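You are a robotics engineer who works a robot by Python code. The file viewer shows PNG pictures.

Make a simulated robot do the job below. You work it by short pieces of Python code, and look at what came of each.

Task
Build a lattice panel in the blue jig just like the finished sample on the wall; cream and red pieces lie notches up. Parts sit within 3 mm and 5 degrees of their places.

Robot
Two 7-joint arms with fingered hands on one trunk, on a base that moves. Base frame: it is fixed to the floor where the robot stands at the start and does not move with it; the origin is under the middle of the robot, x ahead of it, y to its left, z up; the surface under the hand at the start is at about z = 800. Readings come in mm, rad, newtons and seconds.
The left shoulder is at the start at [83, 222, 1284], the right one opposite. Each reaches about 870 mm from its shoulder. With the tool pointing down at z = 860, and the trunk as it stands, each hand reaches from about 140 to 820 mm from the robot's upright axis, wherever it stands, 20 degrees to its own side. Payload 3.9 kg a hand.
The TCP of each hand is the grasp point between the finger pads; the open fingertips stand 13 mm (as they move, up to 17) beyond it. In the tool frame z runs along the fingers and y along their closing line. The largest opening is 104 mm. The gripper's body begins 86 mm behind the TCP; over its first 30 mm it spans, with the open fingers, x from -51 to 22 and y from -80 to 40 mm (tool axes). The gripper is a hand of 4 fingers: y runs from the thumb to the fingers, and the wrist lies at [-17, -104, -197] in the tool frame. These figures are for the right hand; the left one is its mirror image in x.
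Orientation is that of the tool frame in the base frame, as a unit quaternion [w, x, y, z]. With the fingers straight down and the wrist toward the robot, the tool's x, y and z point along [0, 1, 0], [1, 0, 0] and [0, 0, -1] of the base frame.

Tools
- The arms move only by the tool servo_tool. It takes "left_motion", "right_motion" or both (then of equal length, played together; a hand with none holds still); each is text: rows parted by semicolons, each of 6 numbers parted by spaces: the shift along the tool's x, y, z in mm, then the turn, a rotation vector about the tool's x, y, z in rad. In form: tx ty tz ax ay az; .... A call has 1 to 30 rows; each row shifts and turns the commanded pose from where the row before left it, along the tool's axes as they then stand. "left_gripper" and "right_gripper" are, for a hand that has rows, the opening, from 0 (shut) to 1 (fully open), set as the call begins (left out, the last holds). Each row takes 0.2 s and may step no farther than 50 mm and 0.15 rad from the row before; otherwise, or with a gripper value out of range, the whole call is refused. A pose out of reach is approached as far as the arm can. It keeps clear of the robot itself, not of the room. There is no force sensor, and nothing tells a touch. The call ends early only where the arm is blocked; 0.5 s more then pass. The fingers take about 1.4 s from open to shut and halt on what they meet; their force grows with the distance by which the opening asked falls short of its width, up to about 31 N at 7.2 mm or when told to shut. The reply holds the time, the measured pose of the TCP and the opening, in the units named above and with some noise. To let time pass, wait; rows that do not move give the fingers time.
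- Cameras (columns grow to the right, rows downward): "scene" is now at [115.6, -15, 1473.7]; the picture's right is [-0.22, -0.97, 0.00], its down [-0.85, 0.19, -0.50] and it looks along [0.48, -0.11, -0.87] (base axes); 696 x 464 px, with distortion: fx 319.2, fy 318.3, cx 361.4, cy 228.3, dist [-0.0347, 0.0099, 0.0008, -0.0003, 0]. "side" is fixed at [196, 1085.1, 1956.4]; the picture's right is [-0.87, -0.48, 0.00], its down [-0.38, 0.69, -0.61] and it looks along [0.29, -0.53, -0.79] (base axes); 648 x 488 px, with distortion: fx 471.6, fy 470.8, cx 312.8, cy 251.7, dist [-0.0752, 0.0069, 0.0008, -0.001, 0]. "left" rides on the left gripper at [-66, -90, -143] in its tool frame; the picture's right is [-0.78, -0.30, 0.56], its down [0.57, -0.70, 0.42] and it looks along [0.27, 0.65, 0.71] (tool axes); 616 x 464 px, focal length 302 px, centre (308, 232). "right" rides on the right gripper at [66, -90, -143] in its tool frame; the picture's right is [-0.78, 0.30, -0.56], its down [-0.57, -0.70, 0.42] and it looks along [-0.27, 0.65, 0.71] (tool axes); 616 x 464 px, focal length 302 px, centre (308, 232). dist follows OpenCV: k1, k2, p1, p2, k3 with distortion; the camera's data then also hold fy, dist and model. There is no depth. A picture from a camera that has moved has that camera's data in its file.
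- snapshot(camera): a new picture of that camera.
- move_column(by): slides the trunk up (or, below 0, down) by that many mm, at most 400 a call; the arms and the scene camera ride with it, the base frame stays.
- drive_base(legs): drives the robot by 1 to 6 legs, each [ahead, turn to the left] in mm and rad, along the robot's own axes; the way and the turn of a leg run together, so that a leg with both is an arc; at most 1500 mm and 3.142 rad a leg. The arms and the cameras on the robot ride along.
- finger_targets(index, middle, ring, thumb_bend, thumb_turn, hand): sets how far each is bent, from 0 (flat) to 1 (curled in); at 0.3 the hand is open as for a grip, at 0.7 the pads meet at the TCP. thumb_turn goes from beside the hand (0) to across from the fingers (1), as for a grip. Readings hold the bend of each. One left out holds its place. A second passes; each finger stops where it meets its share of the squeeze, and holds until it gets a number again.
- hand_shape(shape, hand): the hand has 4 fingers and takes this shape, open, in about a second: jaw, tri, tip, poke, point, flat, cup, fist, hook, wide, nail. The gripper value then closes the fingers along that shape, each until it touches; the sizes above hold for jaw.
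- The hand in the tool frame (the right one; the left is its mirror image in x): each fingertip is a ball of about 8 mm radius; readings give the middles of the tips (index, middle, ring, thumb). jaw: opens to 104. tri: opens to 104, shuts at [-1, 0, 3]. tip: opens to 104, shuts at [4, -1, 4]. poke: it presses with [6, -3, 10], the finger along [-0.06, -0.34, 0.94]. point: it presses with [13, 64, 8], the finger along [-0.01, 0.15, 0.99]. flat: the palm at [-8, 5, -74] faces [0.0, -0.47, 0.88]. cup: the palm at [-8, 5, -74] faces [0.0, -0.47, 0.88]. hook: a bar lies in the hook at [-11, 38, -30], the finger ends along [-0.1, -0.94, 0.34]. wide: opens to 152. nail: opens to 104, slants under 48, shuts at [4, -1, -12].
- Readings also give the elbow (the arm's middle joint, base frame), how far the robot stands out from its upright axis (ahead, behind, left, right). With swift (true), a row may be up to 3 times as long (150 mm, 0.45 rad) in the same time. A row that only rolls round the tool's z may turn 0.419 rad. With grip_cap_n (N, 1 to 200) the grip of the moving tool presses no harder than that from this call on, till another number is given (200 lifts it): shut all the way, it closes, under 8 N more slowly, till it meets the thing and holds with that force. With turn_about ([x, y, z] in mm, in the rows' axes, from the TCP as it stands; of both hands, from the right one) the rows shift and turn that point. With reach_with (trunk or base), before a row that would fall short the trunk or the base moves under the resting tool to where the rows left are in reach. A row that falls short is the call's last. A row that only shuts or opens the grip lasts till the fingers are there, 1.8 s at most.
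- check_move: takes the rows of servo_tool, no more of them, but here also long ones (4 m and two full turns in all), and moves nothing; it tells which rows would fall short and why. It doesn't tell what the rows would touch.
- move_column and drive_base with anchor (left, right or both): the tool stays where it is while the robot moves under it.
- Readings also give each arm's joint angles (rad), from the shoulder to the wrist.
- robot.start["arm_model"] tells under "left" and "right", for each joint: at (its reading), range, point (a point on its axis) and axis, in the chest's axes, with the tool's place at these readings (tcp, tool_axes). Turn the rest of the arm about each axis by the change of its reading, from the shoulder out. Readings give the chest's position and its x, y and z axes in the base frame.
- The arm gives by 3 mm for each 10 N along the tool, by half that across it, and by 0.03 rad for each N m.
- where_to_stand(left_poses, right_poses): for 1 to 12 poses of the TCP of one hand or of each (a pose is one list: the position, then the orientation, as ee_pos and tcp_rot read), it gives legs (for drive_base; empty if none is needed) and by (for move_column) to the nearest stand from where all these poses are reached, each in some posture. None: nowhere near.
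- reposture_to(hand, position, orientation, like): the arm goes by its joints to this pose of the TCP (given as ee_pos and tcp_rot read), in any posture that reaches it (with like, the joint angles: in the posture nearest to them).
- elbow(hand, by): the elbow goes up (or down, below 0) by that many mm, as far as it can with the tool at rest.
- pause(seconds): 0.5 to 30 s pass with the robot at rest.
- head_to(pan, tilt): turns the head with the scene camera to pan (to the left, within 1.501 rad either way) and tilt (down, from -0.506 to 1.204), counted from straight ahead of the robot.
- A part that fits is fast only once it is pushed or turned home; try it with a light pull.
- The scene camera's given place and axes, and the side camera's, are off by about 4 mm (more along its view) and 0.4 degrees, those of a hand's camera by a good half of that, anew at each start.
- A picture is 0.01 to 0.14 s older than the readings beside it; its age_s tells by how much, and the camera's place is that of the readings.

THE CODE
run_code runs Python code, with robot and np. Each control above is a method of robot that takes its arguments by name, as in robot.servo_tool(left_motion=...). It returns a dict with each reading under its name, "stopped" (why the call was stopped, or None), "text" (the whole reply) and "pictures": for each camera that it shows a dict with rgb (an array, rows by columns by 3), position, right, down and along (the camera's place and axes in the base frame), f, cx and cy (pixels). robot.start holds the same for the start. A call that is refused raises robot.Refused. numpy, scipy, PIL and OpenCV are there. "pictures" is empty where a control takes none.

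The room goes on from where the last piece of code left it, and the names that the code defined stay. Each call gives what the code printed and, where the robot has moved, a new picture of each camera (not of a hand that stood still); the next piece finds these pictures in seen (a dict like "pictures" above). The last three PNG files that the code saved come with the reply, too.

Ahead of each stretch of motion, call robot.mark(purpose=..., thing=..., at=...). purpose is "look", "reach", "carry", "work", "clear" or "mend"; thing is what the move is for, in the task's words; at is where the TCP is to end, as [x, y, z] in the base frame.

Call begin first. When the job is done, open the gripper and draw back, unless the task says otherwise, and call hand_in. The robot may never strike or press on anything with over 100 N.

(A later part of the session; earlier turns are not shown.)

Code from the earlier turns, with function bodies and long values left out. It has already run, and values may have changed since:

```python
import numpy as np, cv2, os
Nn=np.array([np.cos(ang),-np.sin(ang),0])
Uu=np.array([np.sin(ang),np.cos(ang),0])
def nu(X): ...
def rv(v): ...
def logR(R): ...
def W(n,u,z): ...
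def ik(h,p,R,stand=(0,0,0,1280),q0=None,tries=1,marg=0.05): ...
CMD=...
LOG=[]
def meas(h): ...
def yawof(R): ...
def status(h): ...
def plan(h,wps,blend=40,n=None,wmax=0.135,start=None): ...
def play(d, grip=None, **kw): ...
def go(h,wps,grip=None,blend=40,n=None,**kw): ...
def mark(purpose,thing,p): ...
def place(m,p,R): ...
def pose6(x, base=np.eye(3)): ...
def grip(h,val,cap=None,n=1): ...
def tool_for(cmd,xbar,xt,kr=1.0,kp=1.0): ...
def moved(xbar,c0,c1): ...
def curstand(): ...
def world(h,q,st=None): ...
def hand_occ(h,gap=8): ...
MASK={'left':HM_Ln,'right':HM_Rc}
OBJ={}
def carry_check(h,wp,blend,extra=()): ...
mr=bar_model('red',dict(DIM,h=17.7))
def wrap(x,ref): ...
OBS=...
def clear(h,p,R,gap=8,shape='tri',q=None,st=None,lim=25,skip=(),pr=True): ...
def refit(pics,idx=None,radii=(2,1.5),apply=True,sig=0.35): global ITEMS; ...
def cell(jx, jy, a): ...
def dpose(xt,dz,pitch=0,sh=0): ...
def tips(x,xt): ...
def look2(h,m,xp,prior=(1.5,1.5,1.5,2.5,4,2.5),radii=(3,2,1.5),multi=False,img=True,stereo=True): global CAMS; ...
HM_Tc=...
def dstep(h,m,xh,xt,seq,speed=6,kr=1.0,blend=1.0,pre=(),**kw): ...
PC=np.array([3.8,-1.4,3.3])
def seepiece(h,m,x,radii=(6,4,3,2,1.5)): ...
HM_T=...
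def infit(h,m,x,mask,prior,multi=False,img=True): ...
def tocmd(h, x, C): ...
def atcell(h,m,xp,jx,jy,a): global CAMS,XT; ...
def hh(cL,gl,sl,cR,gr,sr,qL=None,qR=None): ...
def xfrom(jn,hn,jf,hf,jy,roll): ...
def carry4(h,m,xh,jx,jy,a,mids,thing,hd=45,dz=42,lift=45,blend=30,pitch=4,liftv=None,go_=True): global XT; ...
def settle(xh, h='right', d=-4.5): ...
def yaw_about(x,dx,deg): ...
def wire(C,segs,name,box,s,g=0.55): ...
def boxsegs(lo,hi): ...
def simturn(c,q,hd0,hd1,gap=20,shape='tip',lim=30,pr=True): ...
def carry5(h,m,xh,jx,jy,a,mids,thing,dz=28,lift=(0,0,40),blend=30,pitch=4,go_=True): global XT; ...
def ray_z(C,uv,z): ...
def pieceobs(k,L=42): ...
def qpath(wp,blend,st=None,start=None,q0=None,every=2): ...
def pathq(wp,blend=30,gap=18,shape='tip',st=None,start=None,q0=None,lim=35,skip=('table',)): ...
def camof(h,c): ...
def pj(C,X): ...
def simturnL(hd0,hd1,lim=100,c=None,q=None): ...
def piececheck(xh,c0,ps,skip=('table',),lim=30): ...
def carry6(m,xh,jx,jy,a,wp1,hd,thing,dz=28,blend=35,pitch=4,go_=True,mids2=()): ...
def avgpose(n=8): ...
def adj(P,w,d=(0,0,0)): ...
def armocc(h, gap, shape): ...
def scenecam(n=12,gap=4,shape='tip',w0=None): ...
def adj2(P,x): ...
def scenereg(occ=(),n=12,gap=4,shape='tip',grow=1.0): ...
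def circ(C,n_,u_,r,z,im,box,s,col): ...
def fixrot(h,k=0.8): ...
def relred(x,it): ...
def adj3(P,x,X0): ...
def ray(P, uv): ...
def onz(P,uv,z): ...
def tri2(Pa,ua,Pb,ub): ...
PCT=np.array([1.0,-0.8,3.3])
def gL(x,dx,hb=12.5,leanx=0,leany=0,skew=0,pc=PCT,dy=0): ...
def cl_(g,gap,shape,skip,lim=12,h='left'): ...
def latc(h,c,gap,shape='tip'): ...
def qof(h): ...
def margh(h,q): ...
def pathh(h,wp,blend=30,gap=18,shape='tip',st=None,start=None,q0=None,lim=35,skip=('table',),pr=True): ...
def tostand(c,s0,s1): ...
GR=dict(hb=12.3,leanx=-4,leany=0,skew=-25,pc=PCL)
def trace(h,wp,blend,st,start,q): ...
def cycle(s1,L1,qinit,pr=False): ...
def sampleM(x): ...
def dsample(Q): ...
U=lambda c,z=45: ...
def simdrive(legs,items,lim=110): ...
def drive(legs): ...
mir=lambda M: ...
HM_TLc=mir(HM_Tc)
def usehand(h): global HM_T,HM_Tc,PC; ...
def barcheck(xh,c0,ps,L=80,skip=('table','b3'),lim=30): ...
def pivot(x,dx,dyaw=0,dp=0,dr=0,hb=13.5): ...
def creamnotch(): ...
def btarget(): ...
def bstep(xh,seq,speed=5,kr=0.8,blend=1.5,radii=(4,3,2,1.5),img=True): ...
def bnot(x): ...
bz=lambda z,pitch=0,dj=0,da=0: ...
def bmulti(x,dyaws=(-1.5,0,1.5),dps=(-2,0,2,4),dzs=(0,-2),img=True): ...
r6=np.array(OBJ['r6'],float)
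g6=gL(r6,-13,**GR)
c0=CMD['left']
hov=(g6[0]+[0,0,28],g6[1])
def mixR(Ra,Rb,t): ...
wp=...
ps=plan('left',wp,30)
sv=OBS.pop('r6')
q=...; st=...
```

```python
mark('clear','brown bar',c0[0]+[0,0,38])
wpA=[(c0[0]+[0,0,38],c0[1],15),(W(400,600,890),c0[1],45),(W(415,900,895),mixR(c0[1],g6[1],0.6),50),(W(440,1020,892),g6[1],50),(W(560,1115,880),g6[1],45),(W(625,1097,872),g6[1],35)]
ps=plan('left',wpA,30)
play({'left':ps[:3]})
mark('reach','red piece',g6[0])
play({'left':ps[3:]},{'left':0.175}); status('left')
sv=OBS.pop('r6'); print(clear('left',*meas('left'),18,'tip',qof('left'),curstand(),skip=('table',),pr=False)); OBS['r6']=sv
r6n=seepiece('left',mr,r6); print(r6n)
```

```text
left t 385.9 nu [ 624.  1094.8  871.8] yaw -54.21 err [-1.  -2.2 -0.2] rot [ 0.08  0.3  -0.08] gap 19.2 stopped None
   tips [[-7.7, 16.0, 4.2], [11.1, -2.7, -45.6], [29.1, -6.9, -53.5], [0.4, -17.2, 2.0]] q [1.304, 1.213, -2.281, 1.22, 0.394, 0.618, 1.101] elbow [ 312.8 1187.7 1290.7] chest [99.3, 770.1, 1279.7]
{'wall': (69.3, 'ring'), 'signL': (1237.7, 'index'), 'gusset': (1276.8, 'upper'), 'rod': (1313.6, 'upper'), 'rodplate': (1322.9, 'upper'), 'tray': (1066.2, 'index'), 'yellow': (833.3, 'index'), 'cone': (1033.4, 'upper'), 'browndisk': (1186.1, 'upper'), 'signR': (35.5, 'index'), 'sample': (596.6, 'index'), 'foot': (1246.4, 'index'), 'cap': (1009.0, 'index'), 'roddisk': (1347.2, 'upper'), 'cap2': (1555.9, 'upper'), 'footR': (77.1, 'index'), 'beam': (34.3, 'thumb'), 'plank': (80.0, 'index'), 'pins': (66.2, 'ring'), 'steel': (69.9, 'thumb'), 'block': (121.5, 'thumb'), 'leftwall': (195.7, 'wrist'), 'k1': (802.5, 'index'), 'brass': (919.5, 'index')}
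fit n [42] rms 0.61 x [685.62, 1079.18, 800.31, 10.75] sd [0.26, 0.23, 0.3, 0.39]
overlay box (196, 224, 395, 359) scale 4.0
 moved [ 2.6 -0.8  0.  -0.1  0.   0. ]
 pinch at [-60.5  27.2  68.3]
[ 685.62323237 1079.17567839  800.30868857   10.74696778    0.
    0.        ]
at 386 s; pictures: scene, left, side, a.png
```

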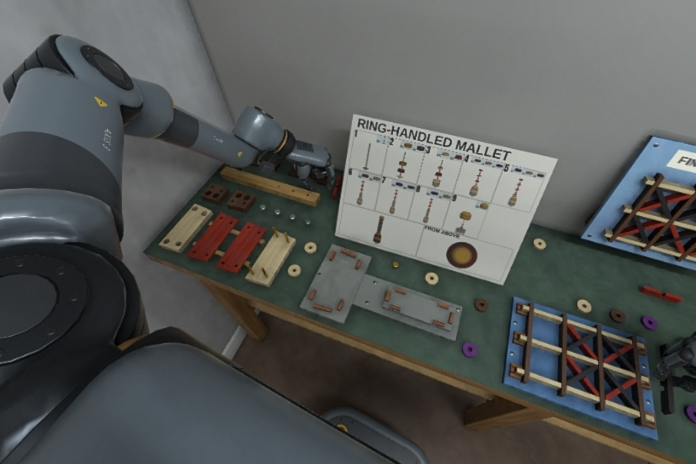

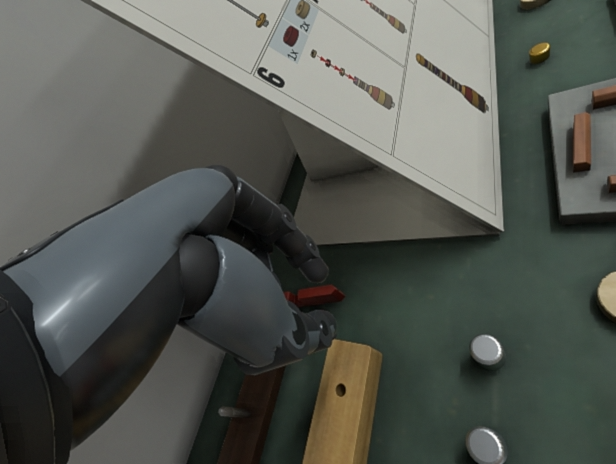

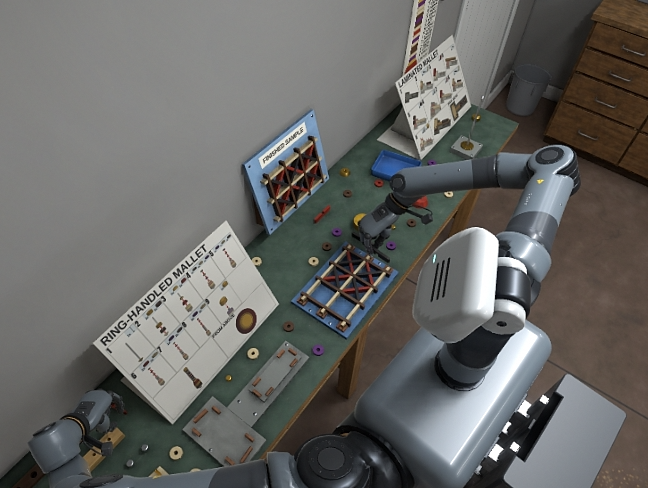

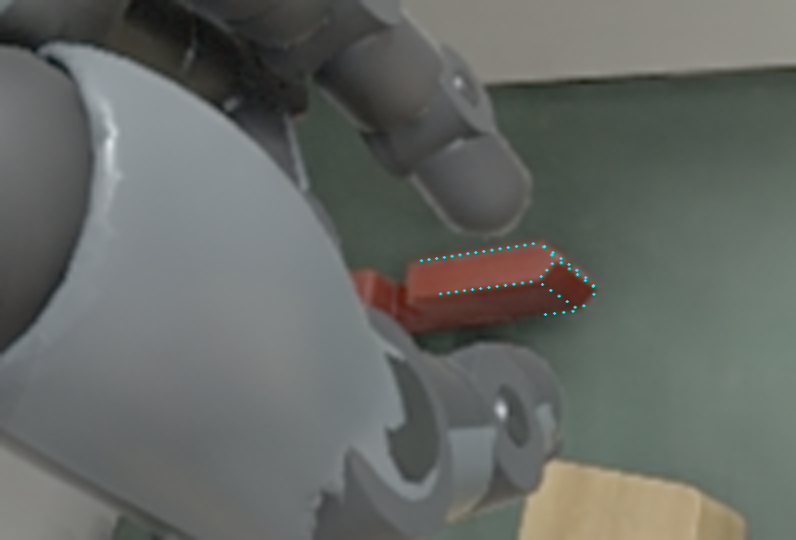

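```python
sv=OBS.pop('r6'); g6=gL(r6n,-13,**GR); print(cl_(g6,19,'tip',('table',),lim=30)); hov=(g6[0]+[0,0,26],g6[1])
wp=[(hov[0]+[0,0,14]+W(-10,4,0),hov[1],30),(hov[0],hov[1],15)]
pathh('left',wp+[(g6[0],g6[1],10)],blend=12,gap=19); assert carry_check('left',wp,12,[g6])
go('left',wp,blend=12)
r6n=seepiece('left',mr,r6n); print(r6n)
```

```text
{'wall': (17.0, 'ring'), 'beam': (13.7, 'thumb'), 'plank': (16.1, 'thumb'), 'pins': (15.7, 'ring')}
   7 rows q [ 1.11  0.86 -2.29  0.69  0.54  0.78  1.15] marg 0.28 dq 0.15 e 0.2 |q6|min 0.63 elbow [ 344. 1129. 1204.] {'wall': (17.0, 'ring'), 'footR': (30.6, 'index'), 'beam': (13.7, 'thumb'), 'plank': (16.1, 'thumb'), 'pins': (15.7, 'ring')}
5 every row is in reach
left t 387.1 nu [ 677.6 1076.   840.8] yaw -54.19 err [ 0.9 -2.1 -1.1] rot [ 0.07  0.3  -0.  ] gap 19.2 stopped None
   tips [[-7.7, 16.0, 4.2], [11.1, -2.7, -45.6], [29.1, -6.9, -53.5], [0.4, -17.2, 2.0]] q [1.15, 0.958, -2.185, 0.803, 0.367, 0.747, 1.225] elbow [ 341.7 1145.7 1226.1] chest [98.7, 768.5, 1278.3]
fit n [56] rms 0.68 x [685.76, 1078.77, 800.23, 10.86] sd [0.17, 0.19, 0.29, 0.31]
overlay box (209, 238, 438, 377) scale 4.0
 moved [ 0.1 -0.4 -0.1  0.1  0.   0. ]
 pinch at [-13.2  -0.4  37.7]
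[ 685.7635263  1078.76629932  800.22896872   10.85661157    0.
    0.        ]
at 387 s; pictures: scene, left, side, a.png
```

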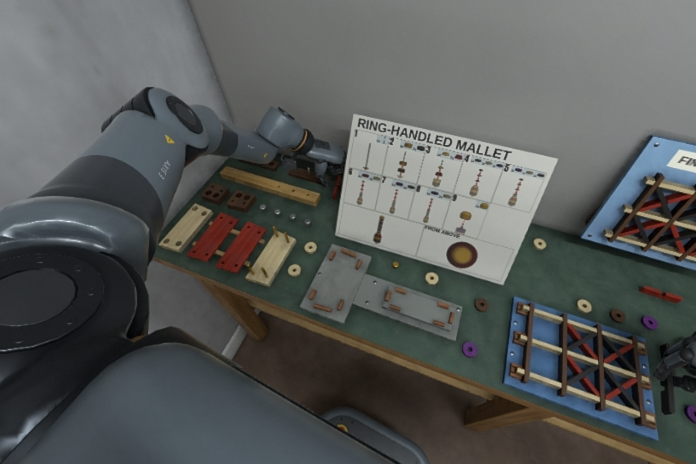

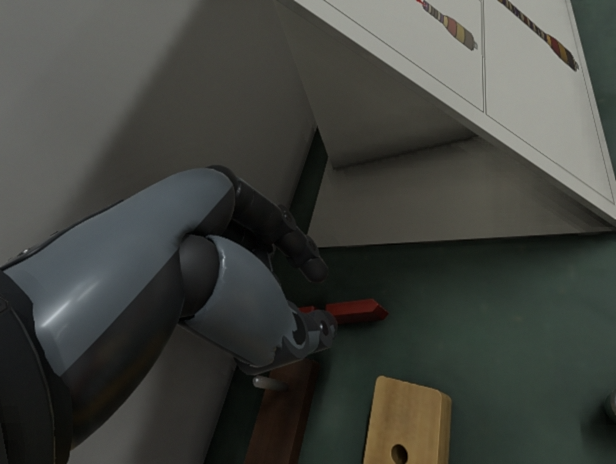

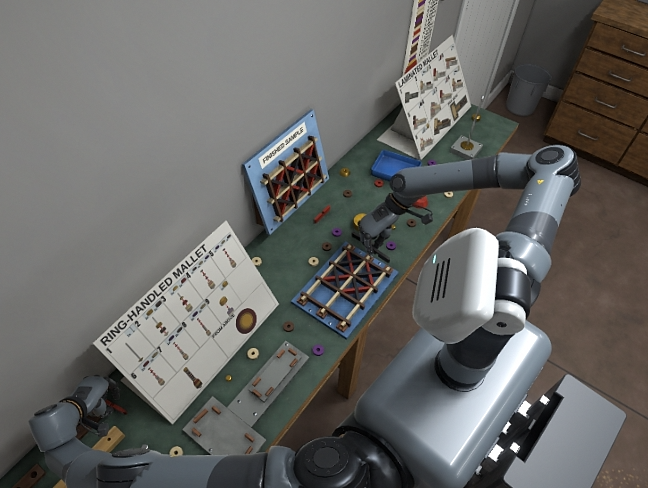

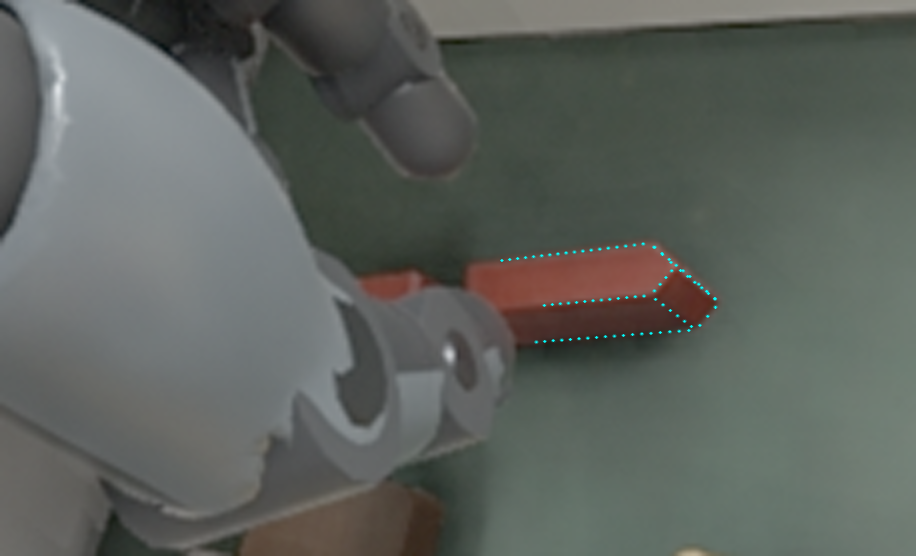

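```python
print(PC,PCT)
c=CMD['left']; p,R=pose6(r6n); g=(c[0]+R@[0,0.4,0]+[0,0,-25.3],c[1])
go('left',[(g[0]+[0,0,13],g[1],12),(g[0],g[1],8)],blend=3)
x1,pc,C=infit('left',mr,r6n,HM_T,[2,2,0.5,2,0.7,0.3]); print(np.round(x1-r6n,1))
```

```text
[-3.8 -1.4  3.3] [ 1.  -0.8  3.3]
left t 388.2 nu [ 676.6 1077.3  817.5] yaw -54.19 err [-0.1 -1.1  0.9] rot [-0.01  0.16  0.  ] gap 19.2 stopped None
   tips [[-7.7, 16.0, 4.2], [11.1, -2.7, -45.6], [29.1, -6.9, -53.5], [0.4, -17.2, 2.0]] q [1.077, 0.874, -2.178, 0.668, 0.405, 0.785, 1.206] elbow [ 342.2 1135.9 1200.8] chest [98.8, 768.5, 1278.3]
fit n [62] rms 0.66 x [685.54, 1078.69, 799.68, 11.5, 0.55, -0.32] sd [0.29, 0.23, 0.44, 0.25, 0.39, 0.27]
 pinch at [-12.9   0.4  13.9] axis [ 0.912  0.411 -0.01 ] up [-0.04   0.065 -0.997] score 0.72
overlay box (207, 232, 404, 368) scale 5.0
[-0.2 -0.1 -0.6  0.6  0.5 -0.3]
at 388 s; pictures: scene, left, side, a.png
```

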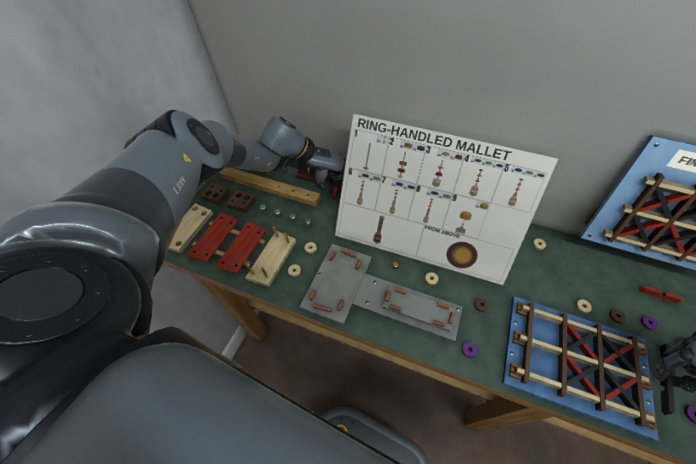

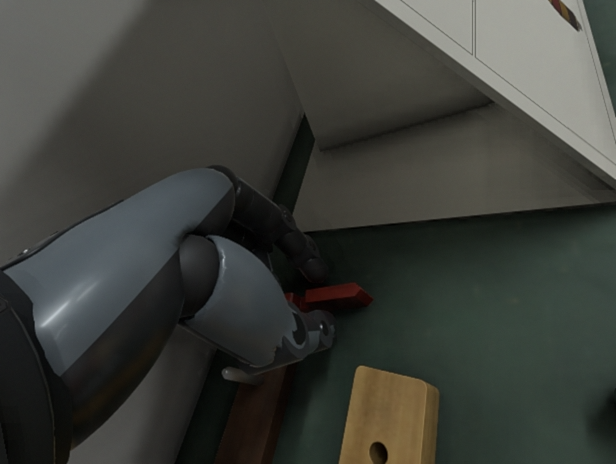

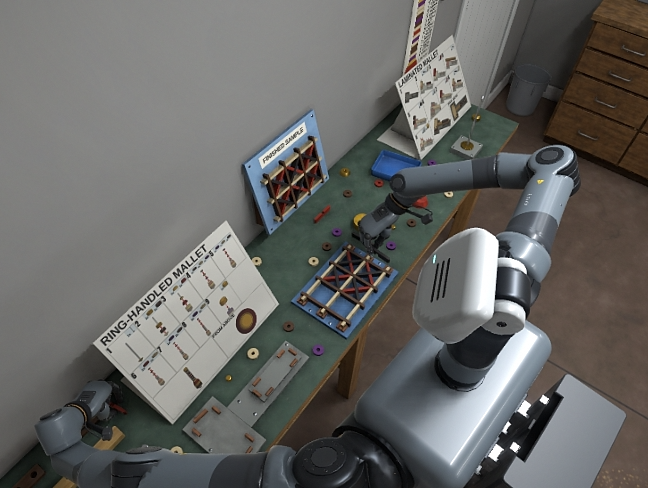

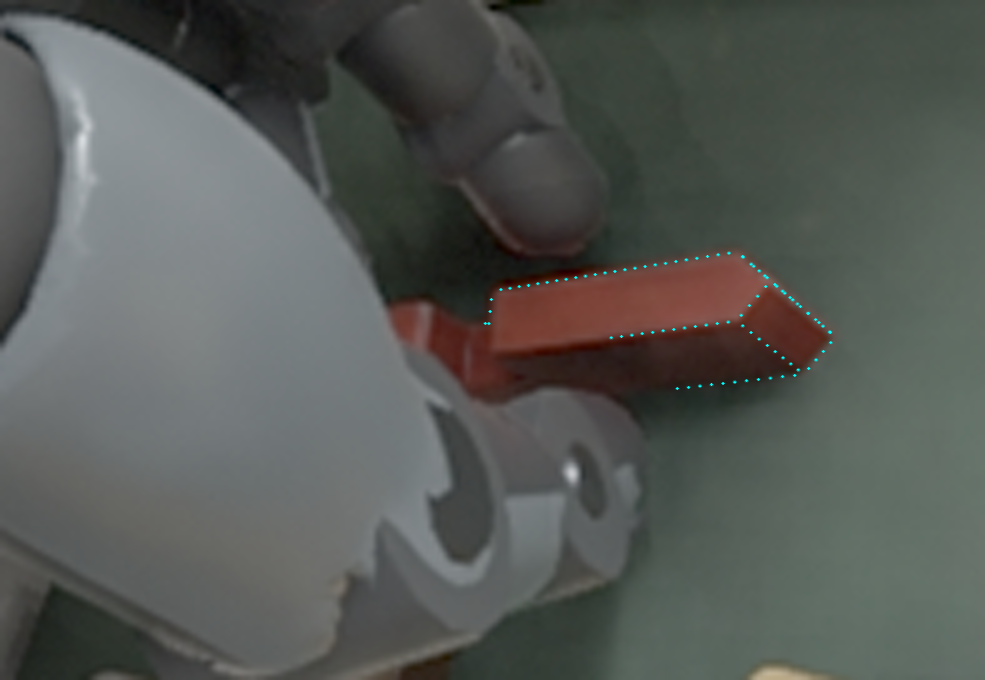

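```python
grip('left',0,9,n=2); x1[4]=x1[5]=0
x2,pc,C=infit('left',mr,x1,HM_Tc,[2,2,0.7,4,4,1.5],multi=True); xh=tocmd('left',x2,C); print(x2,xh)
```

```text
left t 389.9 nu [ 676.7 1077.5  817.4] yaw -54.19 err [ 0.1 -1.   0.8] rot [-0.01  0.16  0.  ] gap 2.5 stopped None
   tips [[-7.3, 6.1, 3.7], [10.9, -3.7, -52.1], [29.9, -6.8, -60.2], [2.2, -11.3, 2.4]] q [1.077, 0.873, -2.18, 0.667, 0.405, 0.785, 1.206] elbow [ 339.3 1134.7 1200.5] chest [98.7, 768.5, 1278.3]
   [ 0.72 38.93] [ 687.53 1077.26  799.74    4.09    0.57    0.31]
   [ 0.72 38.92] [ 687.51 1077.2   799.75    4.01    0.47    0.34]
   [ 0.72 38.8 ] [ 687.52 1077.41  799.86    4.26    0.7     0.19]
fit n [46] rms 0.54 x [687.57, 1077.12, 799.62, 3.94, 0.49, 0.35] sd [0.39, 0.38, 0.65, 0.47, 0.44, 0.53]
 pinch at [-14.8   0.5  13.7] axis [0.85  0.526 0.01 ] up [-0.03   0.069 -0.997] score 0.72
overlay box (208, 237, 400, 361) scale 5.0
[ 687.56891162 1077.11864365  799.62290561    3.93518279    0.48629726
    0.35090459] [ 687.49594878 1077.807245    799.55232475    3.93518279    0.48629726
    0.35090459]
at 390 s; pictures: scene, left, side, a.png
```

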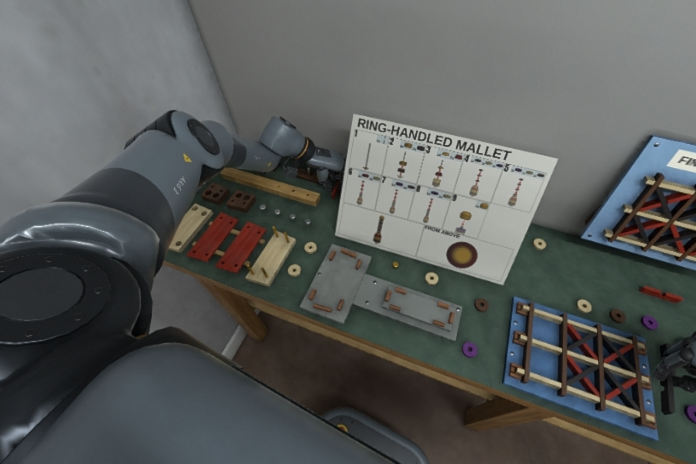

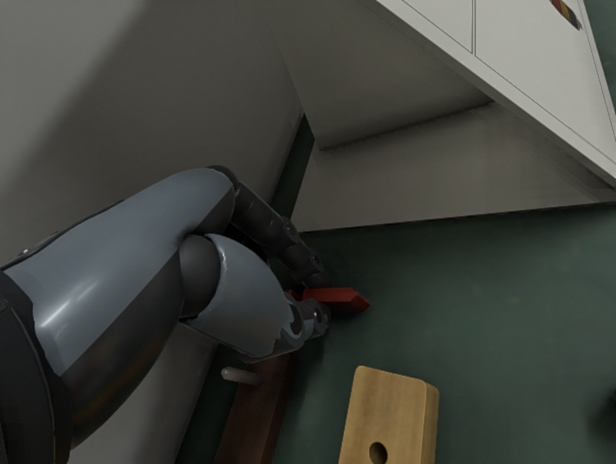

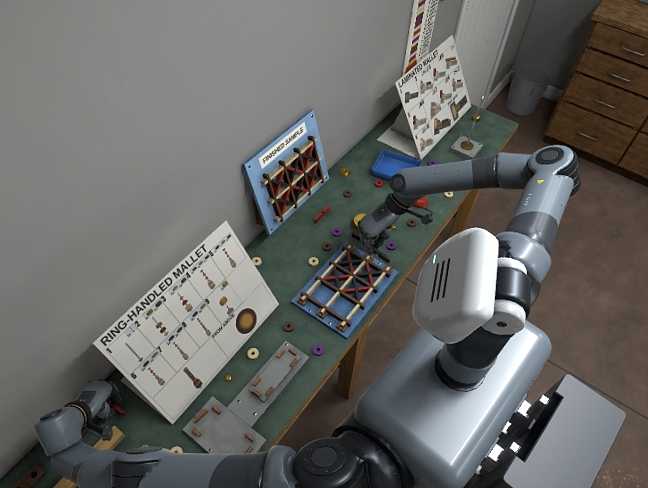

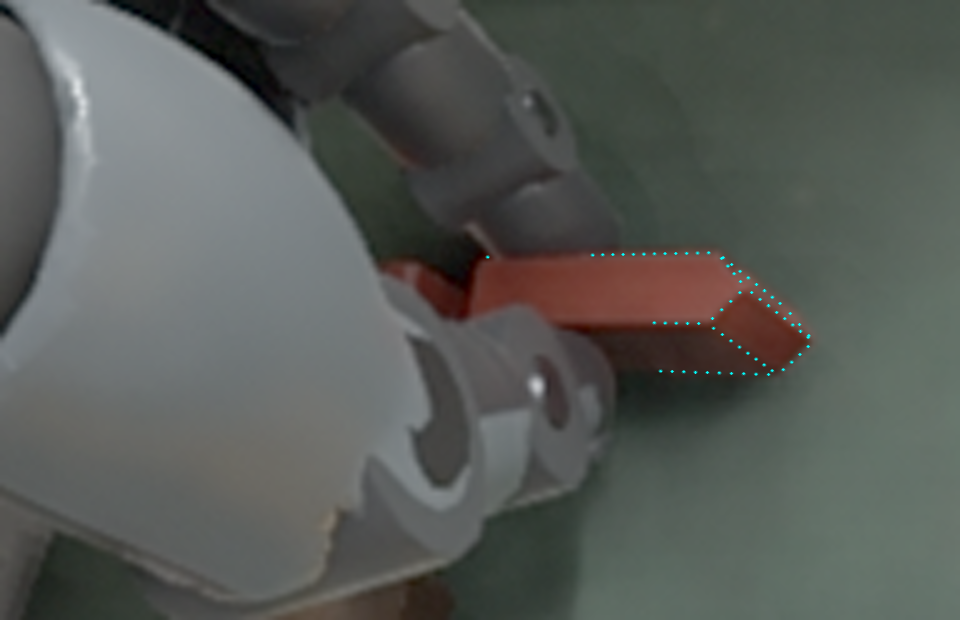

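```python
OBS.pop('r6',None)
c0=CMD['left']; xs_=settle(xh,'left',2.0)
xt=cell(68,34,45); xt[3]-=180; print(xt)
for dz in (28,15,10,8,5):
    c=tool_for(c0,xs_,dpose(xt,dz,4 if dz>15 else 0,0)); print(dz,nu(c[0]),round(yawof(c[1])),latc('left',c,2.5),latc('left',c,13),cl_(c,3,'tip',('table',),lim=40),hh(c,3,'tip',CMD['right'],3,'tip'))
hov=tool_for(c0,xs_,dpose(xt,28,4,-1))
wp=[(c0[0]+W(-3,0,42),c0[1],15),(W(560,1112,888),c0[1],40),(W(435,1020,895),c0[1],45),(W(395,880,895),mixR(c0[1],hov[1],0.3),50),(W(378,640,885),mixR(c0[1],hov[1],0.85),50),(hov[0]+[0,0,14],hov[1],40),(hov[0],hov[1],15)]
pathh('left',wp,blend=30,gap=3,lim=45); print(carry_check('left',wp,30,[(hov[0]-[0,0,20],hov[1])]))
def pieceworst(h,xh,wp,blend):
    worst={}; c0=CMD[h]
    for c in plan(h,wp,blend)[1:]:
        p,R=pose6(moved(xh,c0,c)); X=np.array([p+R@[s,0,z] for s in np.linspace(-38,38,9) for z in(4,14)]); Q=np.c_[X@Nn,X@Uu,X[:,2]]
        for k,f in OBS.items():
            if k!='table': worst[k]=min(worst.get(k,999),round(float(f(Q).min()-5),1))
    print(' piece',{k:v for k,v in worst.items() if v<40})
pieceworst('left',xs_,wp,30)
ps=plan('left',wp,30); q=qof('left'); st=curstand()
for p,R in ps:
    e,q=ik('left',p,R,st,q0=q); print(nu(p).round(),np.round(q,2),round(margh('left',q).min(),2),nu(world('left',q,st)[2][3]).round())
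```

```text
cell 68 34 diag 85.09 vs nominal [ 0.01 -0.04  0.14]
[387.25242441 508.38087241 812.3        -45.2349726    0.
   0.        ]
28 [381.4 516.2 858. ] -105 {'index': 20.5, 'middle': 49.6, 'thumb': 18.8} {'index': 20.0, 'middle': 49.6, 'thumb': 16.8} {} (81.8, 'ring', 'index')
15 [380.6 517.1 844.2] -105 {'index': 9.6, 'middle': 38.6, 'thumb': 6.9} {'index': 8.7, 'middle': 38.6, 'thumb': 3.4} {} (88.5, 'ring', 'index')
10 [380.6 517.1 839.2] -105 {'index': 7.1, 'middle': 33.9, 'thumb': 4.1} {'index': 6.0, 'middle': 33.9, 'thumb': -0.4} {} (89.6, 'ring', 'index')
8 [380.6 517.1 837.2] -105 {'index': 6.5, 'middle': 32.1, 'thumb': 3.3} {'index': 5.3, 'middle': 32.1, 'thumb': -1.5} {} (90.1, 'ring', 'index')
5 [380.6 517.1 834.2] -105 {'index': 6.1, 'middle': 29.3, 'thumb': 1.1} {'index': 4.8, 'middle': 29.3, 'thumb': -2.3} {} (90.9, 'ring', 'index')
   22 rows q [ 1.71  0.05 -2.31  1.33  0.58  0.33  1.19] marg 0.26 dq 0.23 e 0.3 |q6|min 0.02 elbow [ 372.  859. 1290.] {'wall': (17.6, 'ring'), 'signR': (31.9, 'index'), 'footR': (39.4, 'index'), 'beam': (21.7, 'thumb'), 'plank': (19.9, 'thumb'), 'pins': (18.7, 'ring'), 'block': (42.5, 'thumb')}
22 every row is in reach
True
 piece {'wall': 24.0, 'beam': 32.1, 'plank': 26.2, 'pins': 33.5}
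[ 676. 1078.  824.] [ 1.09  0.9  -2.18  0.7   0.39  0.78  1.21] 0.39 [ 339. 1137. 1206.]
[ 675. 1078.  838.] [ 1.14  0.95 -2.17  0.79  0.37  0.75  1.22] 0.39 [ 338. 1146. 1223.]
[ 668. 1080.  857.] [ 1.19  1.04 -2.17  0.92  0.33  0.71  1.22] 0.39 [ 333. 1161. 1246.]
[ 635. 1090.  869.] [ 1.22  1.2  -2.16  1.15  0.28  0.63  1.18] 0.41 [ 311. 1190. 1274.]
[ 599. 1100.  878.] [ 1.24  1.34 -2.15  1.33  0.24  0.57  1.14] 0.42 [ 285. 1214. 1294.]
[ 561. 1106.  886.] [ 1.25  1.47 -2.15  1.51  0.19  0.51  1.11] 0.41 [ 256. 1233. 1312.]
[ 524. 1086.  890.] [ 1.25  1.58 -2.15  1.7   0.16  0.41  1.09] 0.42 [ 232. 1244. 1324.]
[ 489. 1060.  892.] [ 1.22  1.65 -2.13  1.87  0.15  0.3   1.05] 0.44 [ 211. 1252. 1330.]
[ 454. 1034.  894.] [ 1.16  1.72 -2.08  2.04  0.17  0.18  0.98] 0.47 [ 193. 1258. 1334.]
[428. 997. 895.] [ 1.11  1.72 -2.04  2.16  0.17  0.08  0.94] 0.36 [ 192. 1259. 1331.]
[415. 950. 895.] [ 1.18  1.63 -2.1   2.21  0.13  0.02  0.96] 0.31 [ 215. 1252. 1325.]
[402. 904. 895.] [ 1.25  1.53 -2.14  2.24  0.12 -0.04  0.98] 0.28 [ 244. 1239. 1319.]
[393. 856. 894.] [ 1.32  1.38 -2.17  2.23  0.15 -0.09  0.99] 0.28 [ 281. 1215. 1312.]
[390. 808. 892.] [ 1.39  1.21 -2.18  2.19  0.2  -0.11  1.01] 0.32 [ 321. 1180. 1308.]
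[386. 760. 890.] [ 1.46  1.02 -2.19  2.12  0.26 -0.1   1.03] 0.38 [ 354. 1136. 1307.]
[383. 712. 888.] [ 1.53  0.84 -2.19  2.03  0.33 -0.06  1.04] 0.37 [ 380. 1085. 1310.]
[380. 664. 886.] [ 1.61  0.65 -2.2   1.91  0.39  0.02  1.06] 0.36 [ 394. 1028. 1314.]
[378. 620. 883.] [ 1.66  0.48 -2.22  1.78  0.45  0.09  1.09] 0.35 [ 398.  977. 1316.]
[379. 582. 879.] [ 1.7   0.33 -2.23  1.65  0.5   0.17  1.12] 0.33 [ 394.  933. 1314.]
[380. 544. 875.] [ 1.73  0.18 -2.26  1.49  0.55  0.26  1.16] 0.3 [ 384.  890. 1309.]
[381. 517. 865.] [ 1.73  0.06 -2.3   1.35  0.58  0.33  1.19] 0.27 [ 372.  860. 1297.]
[381. 517. 858.] [ 1.71  0.05 -2.31  1.33  0.58  0.33  1.19] 0.26 [ 372.  859. 1290.]
at 390 s; pictures: scene, side
```

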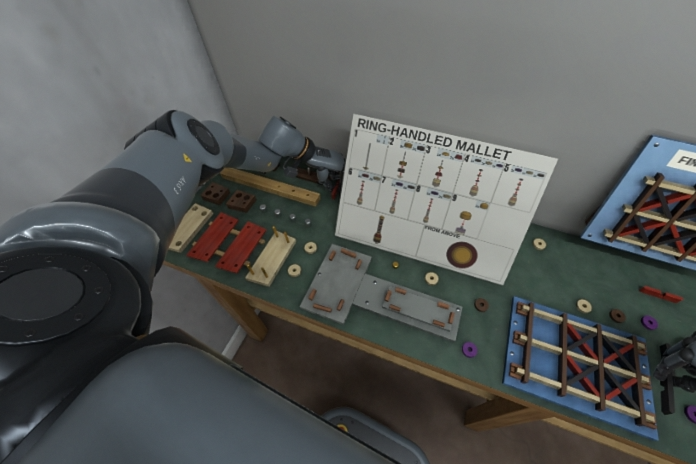

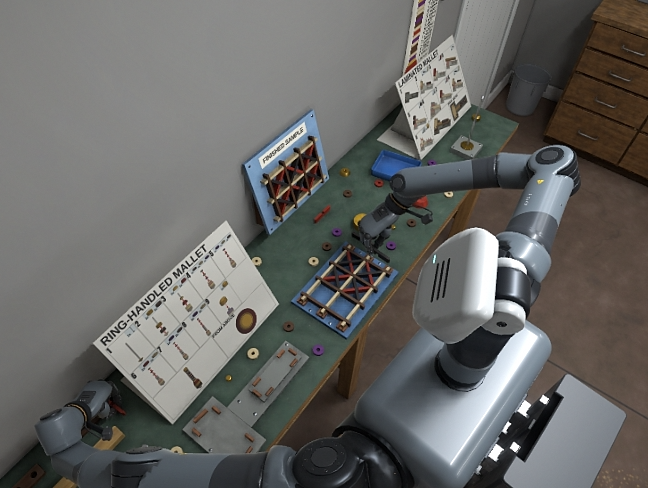

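```python
mark('carry','red piece',hov[0]-[0,0,18])
go('left',wp,blend=30)
MASK['left']=HM_TLc
xp=wrap(moved(xs_,c0,CMD['left']),xt)
x=look2('left',mr,xp,multi=True); XT=xt; tips(x,XT)
```

```text
left t 394.8 nu [380.3 516.2 859.7] yaw -105.41 err [-0.5 -0.7  1.7] rot [ 0.07  0.29 -0.24] gap 0.9 stopped None
   tips [[-7.3, 6.1, 3.7], [10.4, -2.8, -57.8], [30.6, -5.1, -63.8], [0.0, -10.6, 2.8]] q [1.709, 0.044, -2.309, 1.316, 0.564, 0.347, 1.208] elbow [ 369.8  859.6 1290.3] chest [98.5, 768.9, 1278.7]
 reg left [-0.7 -0.2  0.4] [-0.   -0.    0.07]
 reg right [-0.5 -0.5 -0.8] [0.03 0.03 0.01]
   [ 0.75 95.57] [385.75 511.24 842.85 -41.39  -1.36   4.6 ]
   [ 0.74 94.87] [385.73 511.23 842.86 -41.42  -1.42   4.61]
   [ 0.74 94.73] [385.75 511.23 842.9  -41.44  -1.32   4.58]
fit n [52, 68] rms 0.75 x [385.73, 511.23, 842.9, -41.45, -1.36, 4.59] sd [0.09, 0.15, 0.15, 0.25, 0.27, 0.25]
 in tool [ 8.6  2.9 15.8] axis [0.902 0.432 0.012] up [-0.012  0.054 -0.998] pinch at [-13.2  -0.8  12.4] score 0.73
overlay box (211, 249, 407, 352) scale 5.0
overlay box (157, 64, 300, 214) scale 7.0
  tip +1: out -3.32 side 3.68 height 27.3;  tip -1: out 2.87 side -1.82 height 33.9;  roll -1.4
at 395 s; pictures: scene, left, side, a.png, b.png
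```

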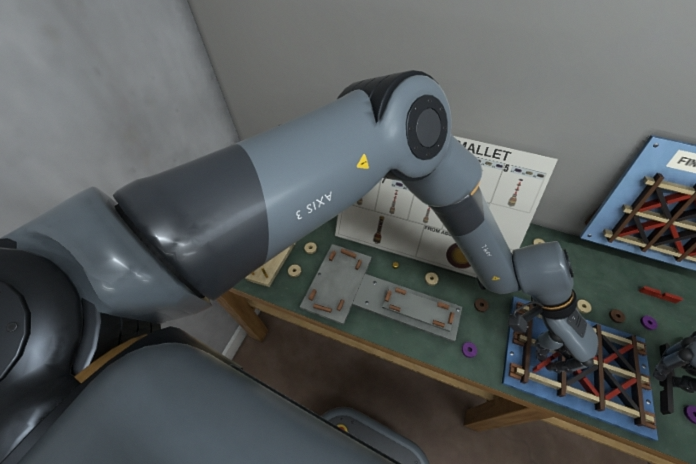

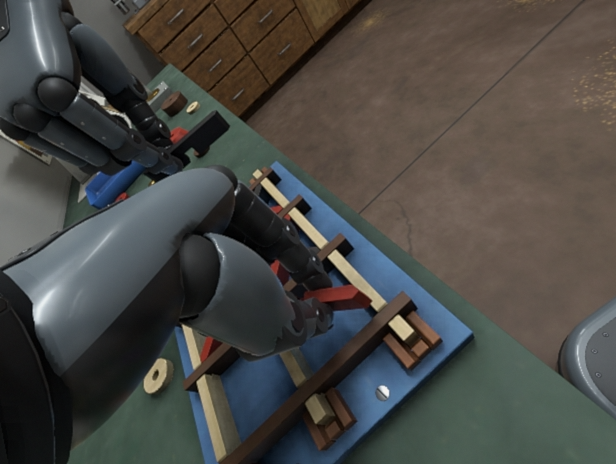

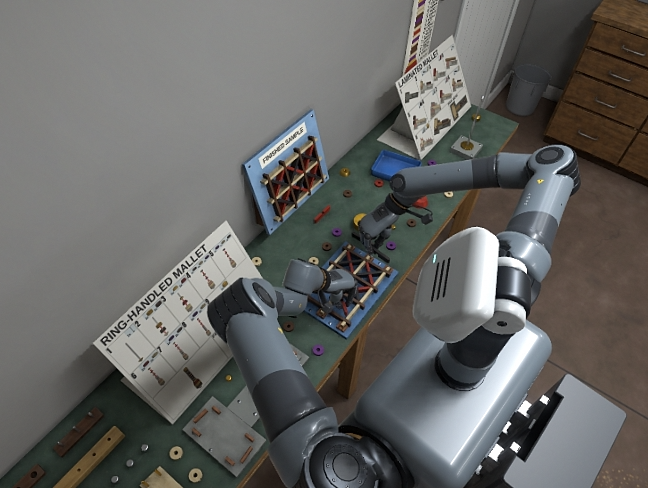

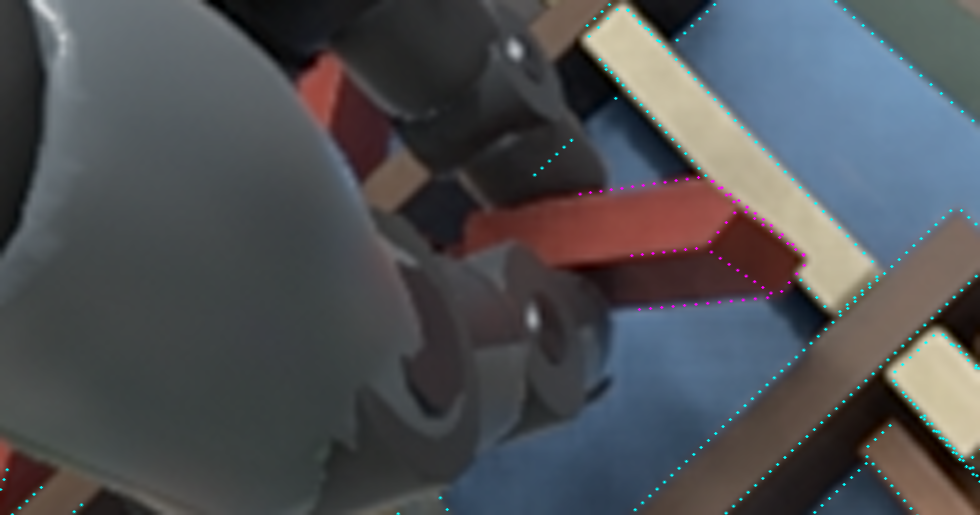

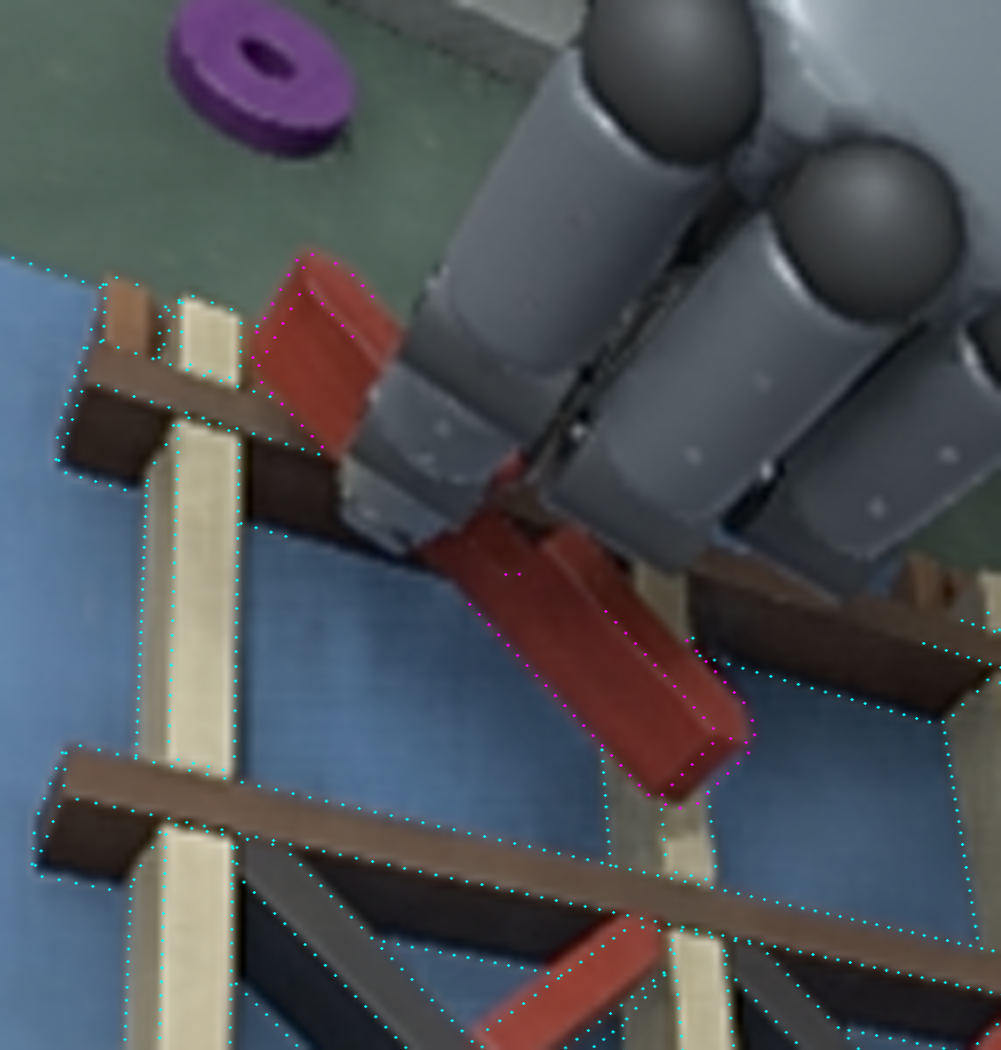

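```python
A,B=CAMS[0][0]['src'],CAMS[1][0]['src']; hb=place(mr,*pose6(x))[1]
refit([(A,hb),(B,hb+CAMS[1][1]+hand_occ('left'))],idx=[0,1,2,3,14],sig=0.4)
XT=cell(68,34,45); XT[3]-=180; print(XT)
xh=look2('left',mr,x,radii=(2,1.5),img=False); tips(xh,XT)
xh=dstep('left',mr,xh,XT,[(23.5,4,-1.1),(18.8,4,-1.1)],speed=5)
```

```text
reg left [-0.7 -0.2  0.4] [-0.   -0.    0.07]
 reg right [-0.6 -0.5 -0.8] [0.03 0.03 0.01]
0 [  0.42 -67.69   0.03]
1 [0.27 0.01 0.12]
2 [-0.09 68.39 -0.04]
3 [34.06  0.03 89.92]
14 [102.26   0.2   90.32]
cell 68 34 diag 84.89 vs nominal [-0.21 -0.02  0.19]
[387.03227459 508.39909335 812.3        -45.17827428   0.
   0.        ]
 reg left [-0.9 -0.2  0.5] [-0.   -0.02  0.1 ]
 reg right [-0.8 -0.6 -0.8] [ 0.03 -0.    0.02]
fit n [52, 68] rms 0.73 x [385.66, 511.24, 842.91, -41.4, -1.32, 4.58] sd [0.08, 0.15, 0.15, 0.25, 0.27, 0.25]
 in tool [ 8.7  2.9 15.9] axis [0.902 0.431 0.012] up [-0.012  0.054 -0.998] pinch at [-13.3  -0.9  12.5] score 0.74
  tip +1: out -3.20 side 3.77 height 27.3;  tip -1: out 2.75 side -1.71 height 33.9;  roll -1.3
left t 395.7 nu [381.4 513.6 846.9] yaw -109.31 err [ 0.1 -1.5  0.8] rot [ 0.08  0.39 -0.23] gap 0.9 stopped None
   tips [[-7.3, 6.1, 3.7], [10.4, -2.8, -57.8], [30.6, -5.1, -63.8], [0.0, -10.6, 2.8]] q [1.693, -0.01, -2.347, 1.241, 0.548, 0.4, 1.19] elbow [ 364.9  849.9 1277.8] chest [98.7, 769.5, 1278.8]
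 reg left [-1.6  0.2  0.4] [-0.02 -0.04  0.09]
 reg right [-0.7 -0.3 -0.8] [0.03 0.   0.02]
fit n [53, 60] rms 0.80 x [385.22, 509.13, 830.78, -45.38, 0.21, 3.97] sd [0.09, 0.15, 0.17, 0.25, 0.3, 0.27]
 in tool [ 8.6  2.9 15.6] axis [0.899 0.437 0.011] up [-0.017  0.06  -0.998] pinch at [-13.2  -0.9  12.3] score 0.72
overlay box (211, 249, 407, 351) scale 5.0
overlay box (155, 75, 292, 223) scale 7.0
  tip +1: out -1.90 side -0.92 height 15.6;  tip -1: out 1.70 side -0.62 height 21.4;  roll 0.2
at 396 s; pictures: scene, left, side, a.png, b.png
```

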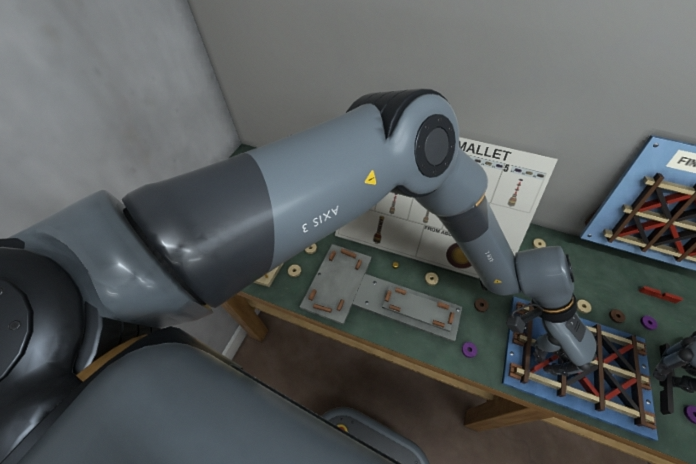

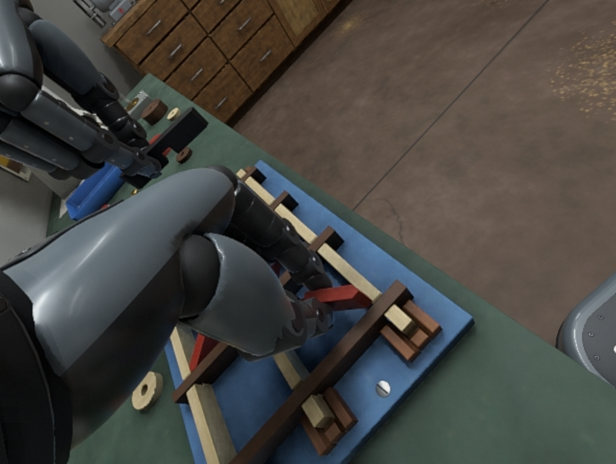

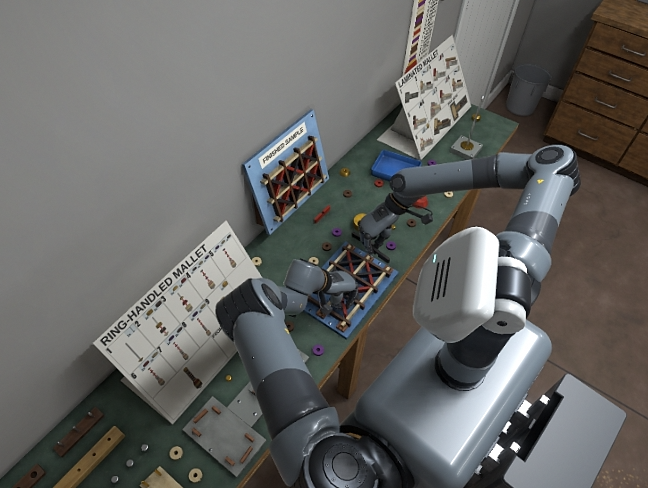

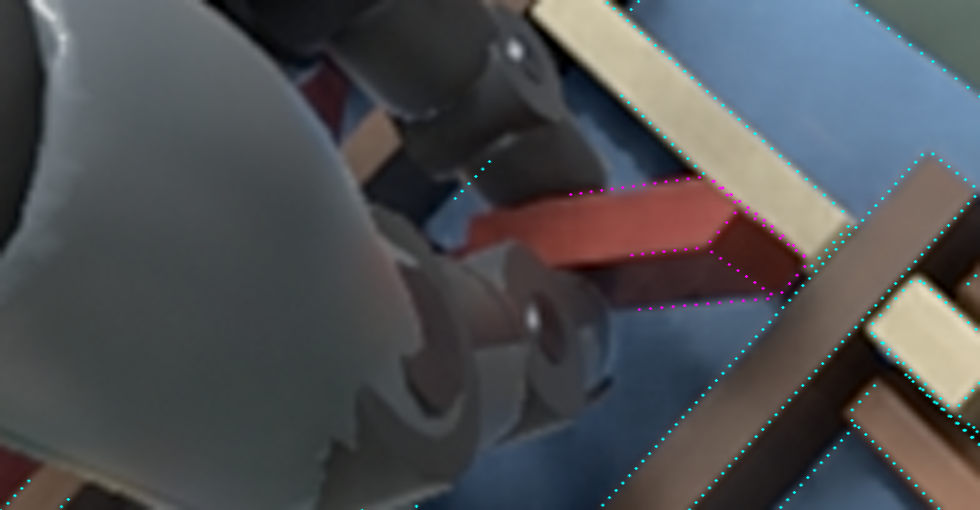

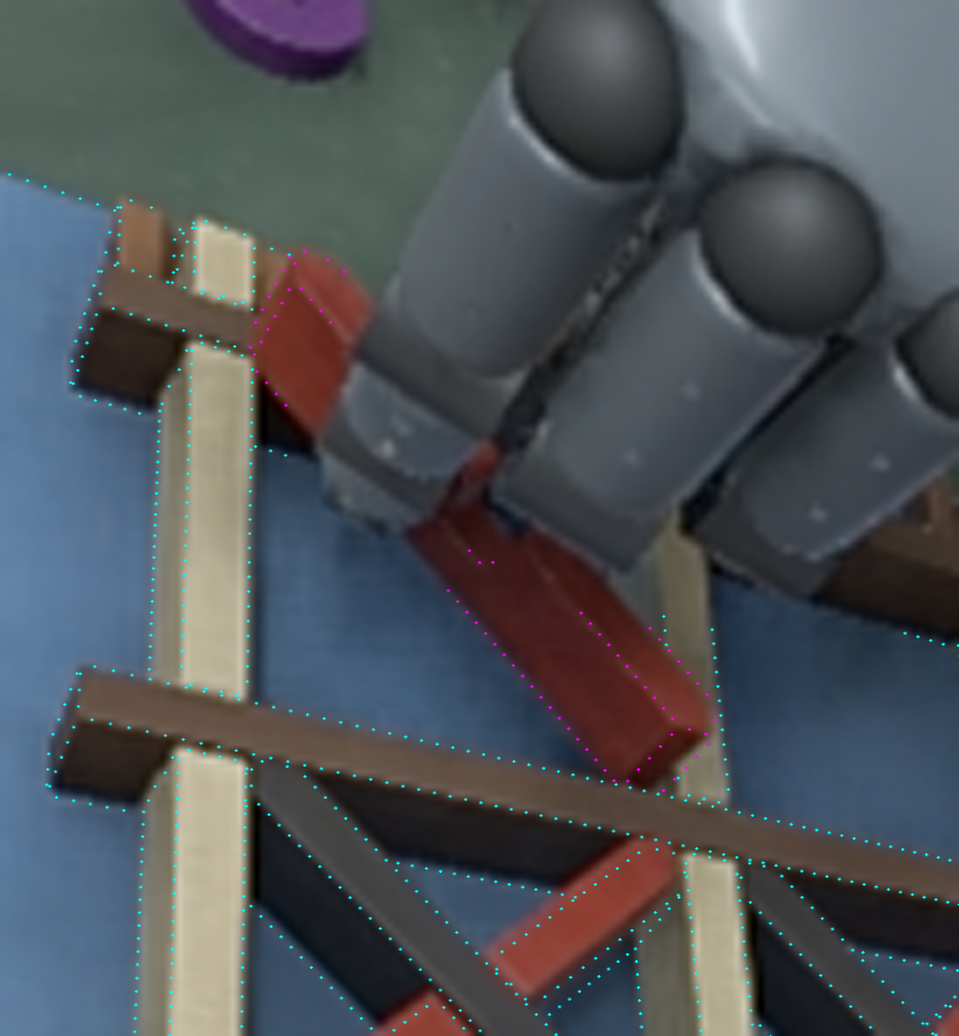

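```python
xh=dstep('left',mr,xh,XT,[(18.3,4,0.4),(16.8,2.6,0.4)],speed=2.5)
```

```text
left t 396.7 nu [382.8 514.2 845.5] yaw -109.06 err [-0.5 -0.1  1.3] rot [-0.13 -0.03 -0.14] gap 1.2 stopped None
   tips [[-7.3, 6.1, 3.7], [10.4, -2.8, -57.8], [30.6, -5.1, -63.8], [1.3, -10.3, 3.3]] q [1.674, 0.016, -2.32, 1.265, 0.536, 0.354, 1.154] elbow [ 371.4  855.8 1279.7] chest [98.6, 769.6, 1278.8]
 reg left [-1.8  0.1  0.8] [-0.06 -0.07  0.2 ]
 reg right [-0.7 -0.2 -0.6] [ 0.03 -0.    0.03]
fit n [57, 59] rms 0.90 x [387.3, 509.24, 829.39, -45.55, 0.5, 3.25] sd [0.09, 0.16, 0.15, 0.23, 0.3, 0.27]
 in tool [ 8.7  2.6 16.1] axis [0.896 0.443 0.028] up [-0.004  0.071 -0.997] pinch at [-13.3  -1.1  12.6] score 0.68
overlay box (213, 249, 408, 351) scale 5.0
overlay box (157, 77, 293, 224) scale 7.0
  tip +1: out -0.47 side 0.51 height 14.7;  tip -1: out 0.34 side 1.05 height 19.5;  roll 0.5
at 397 s; pictures: scene, side, a.png, b.png
```

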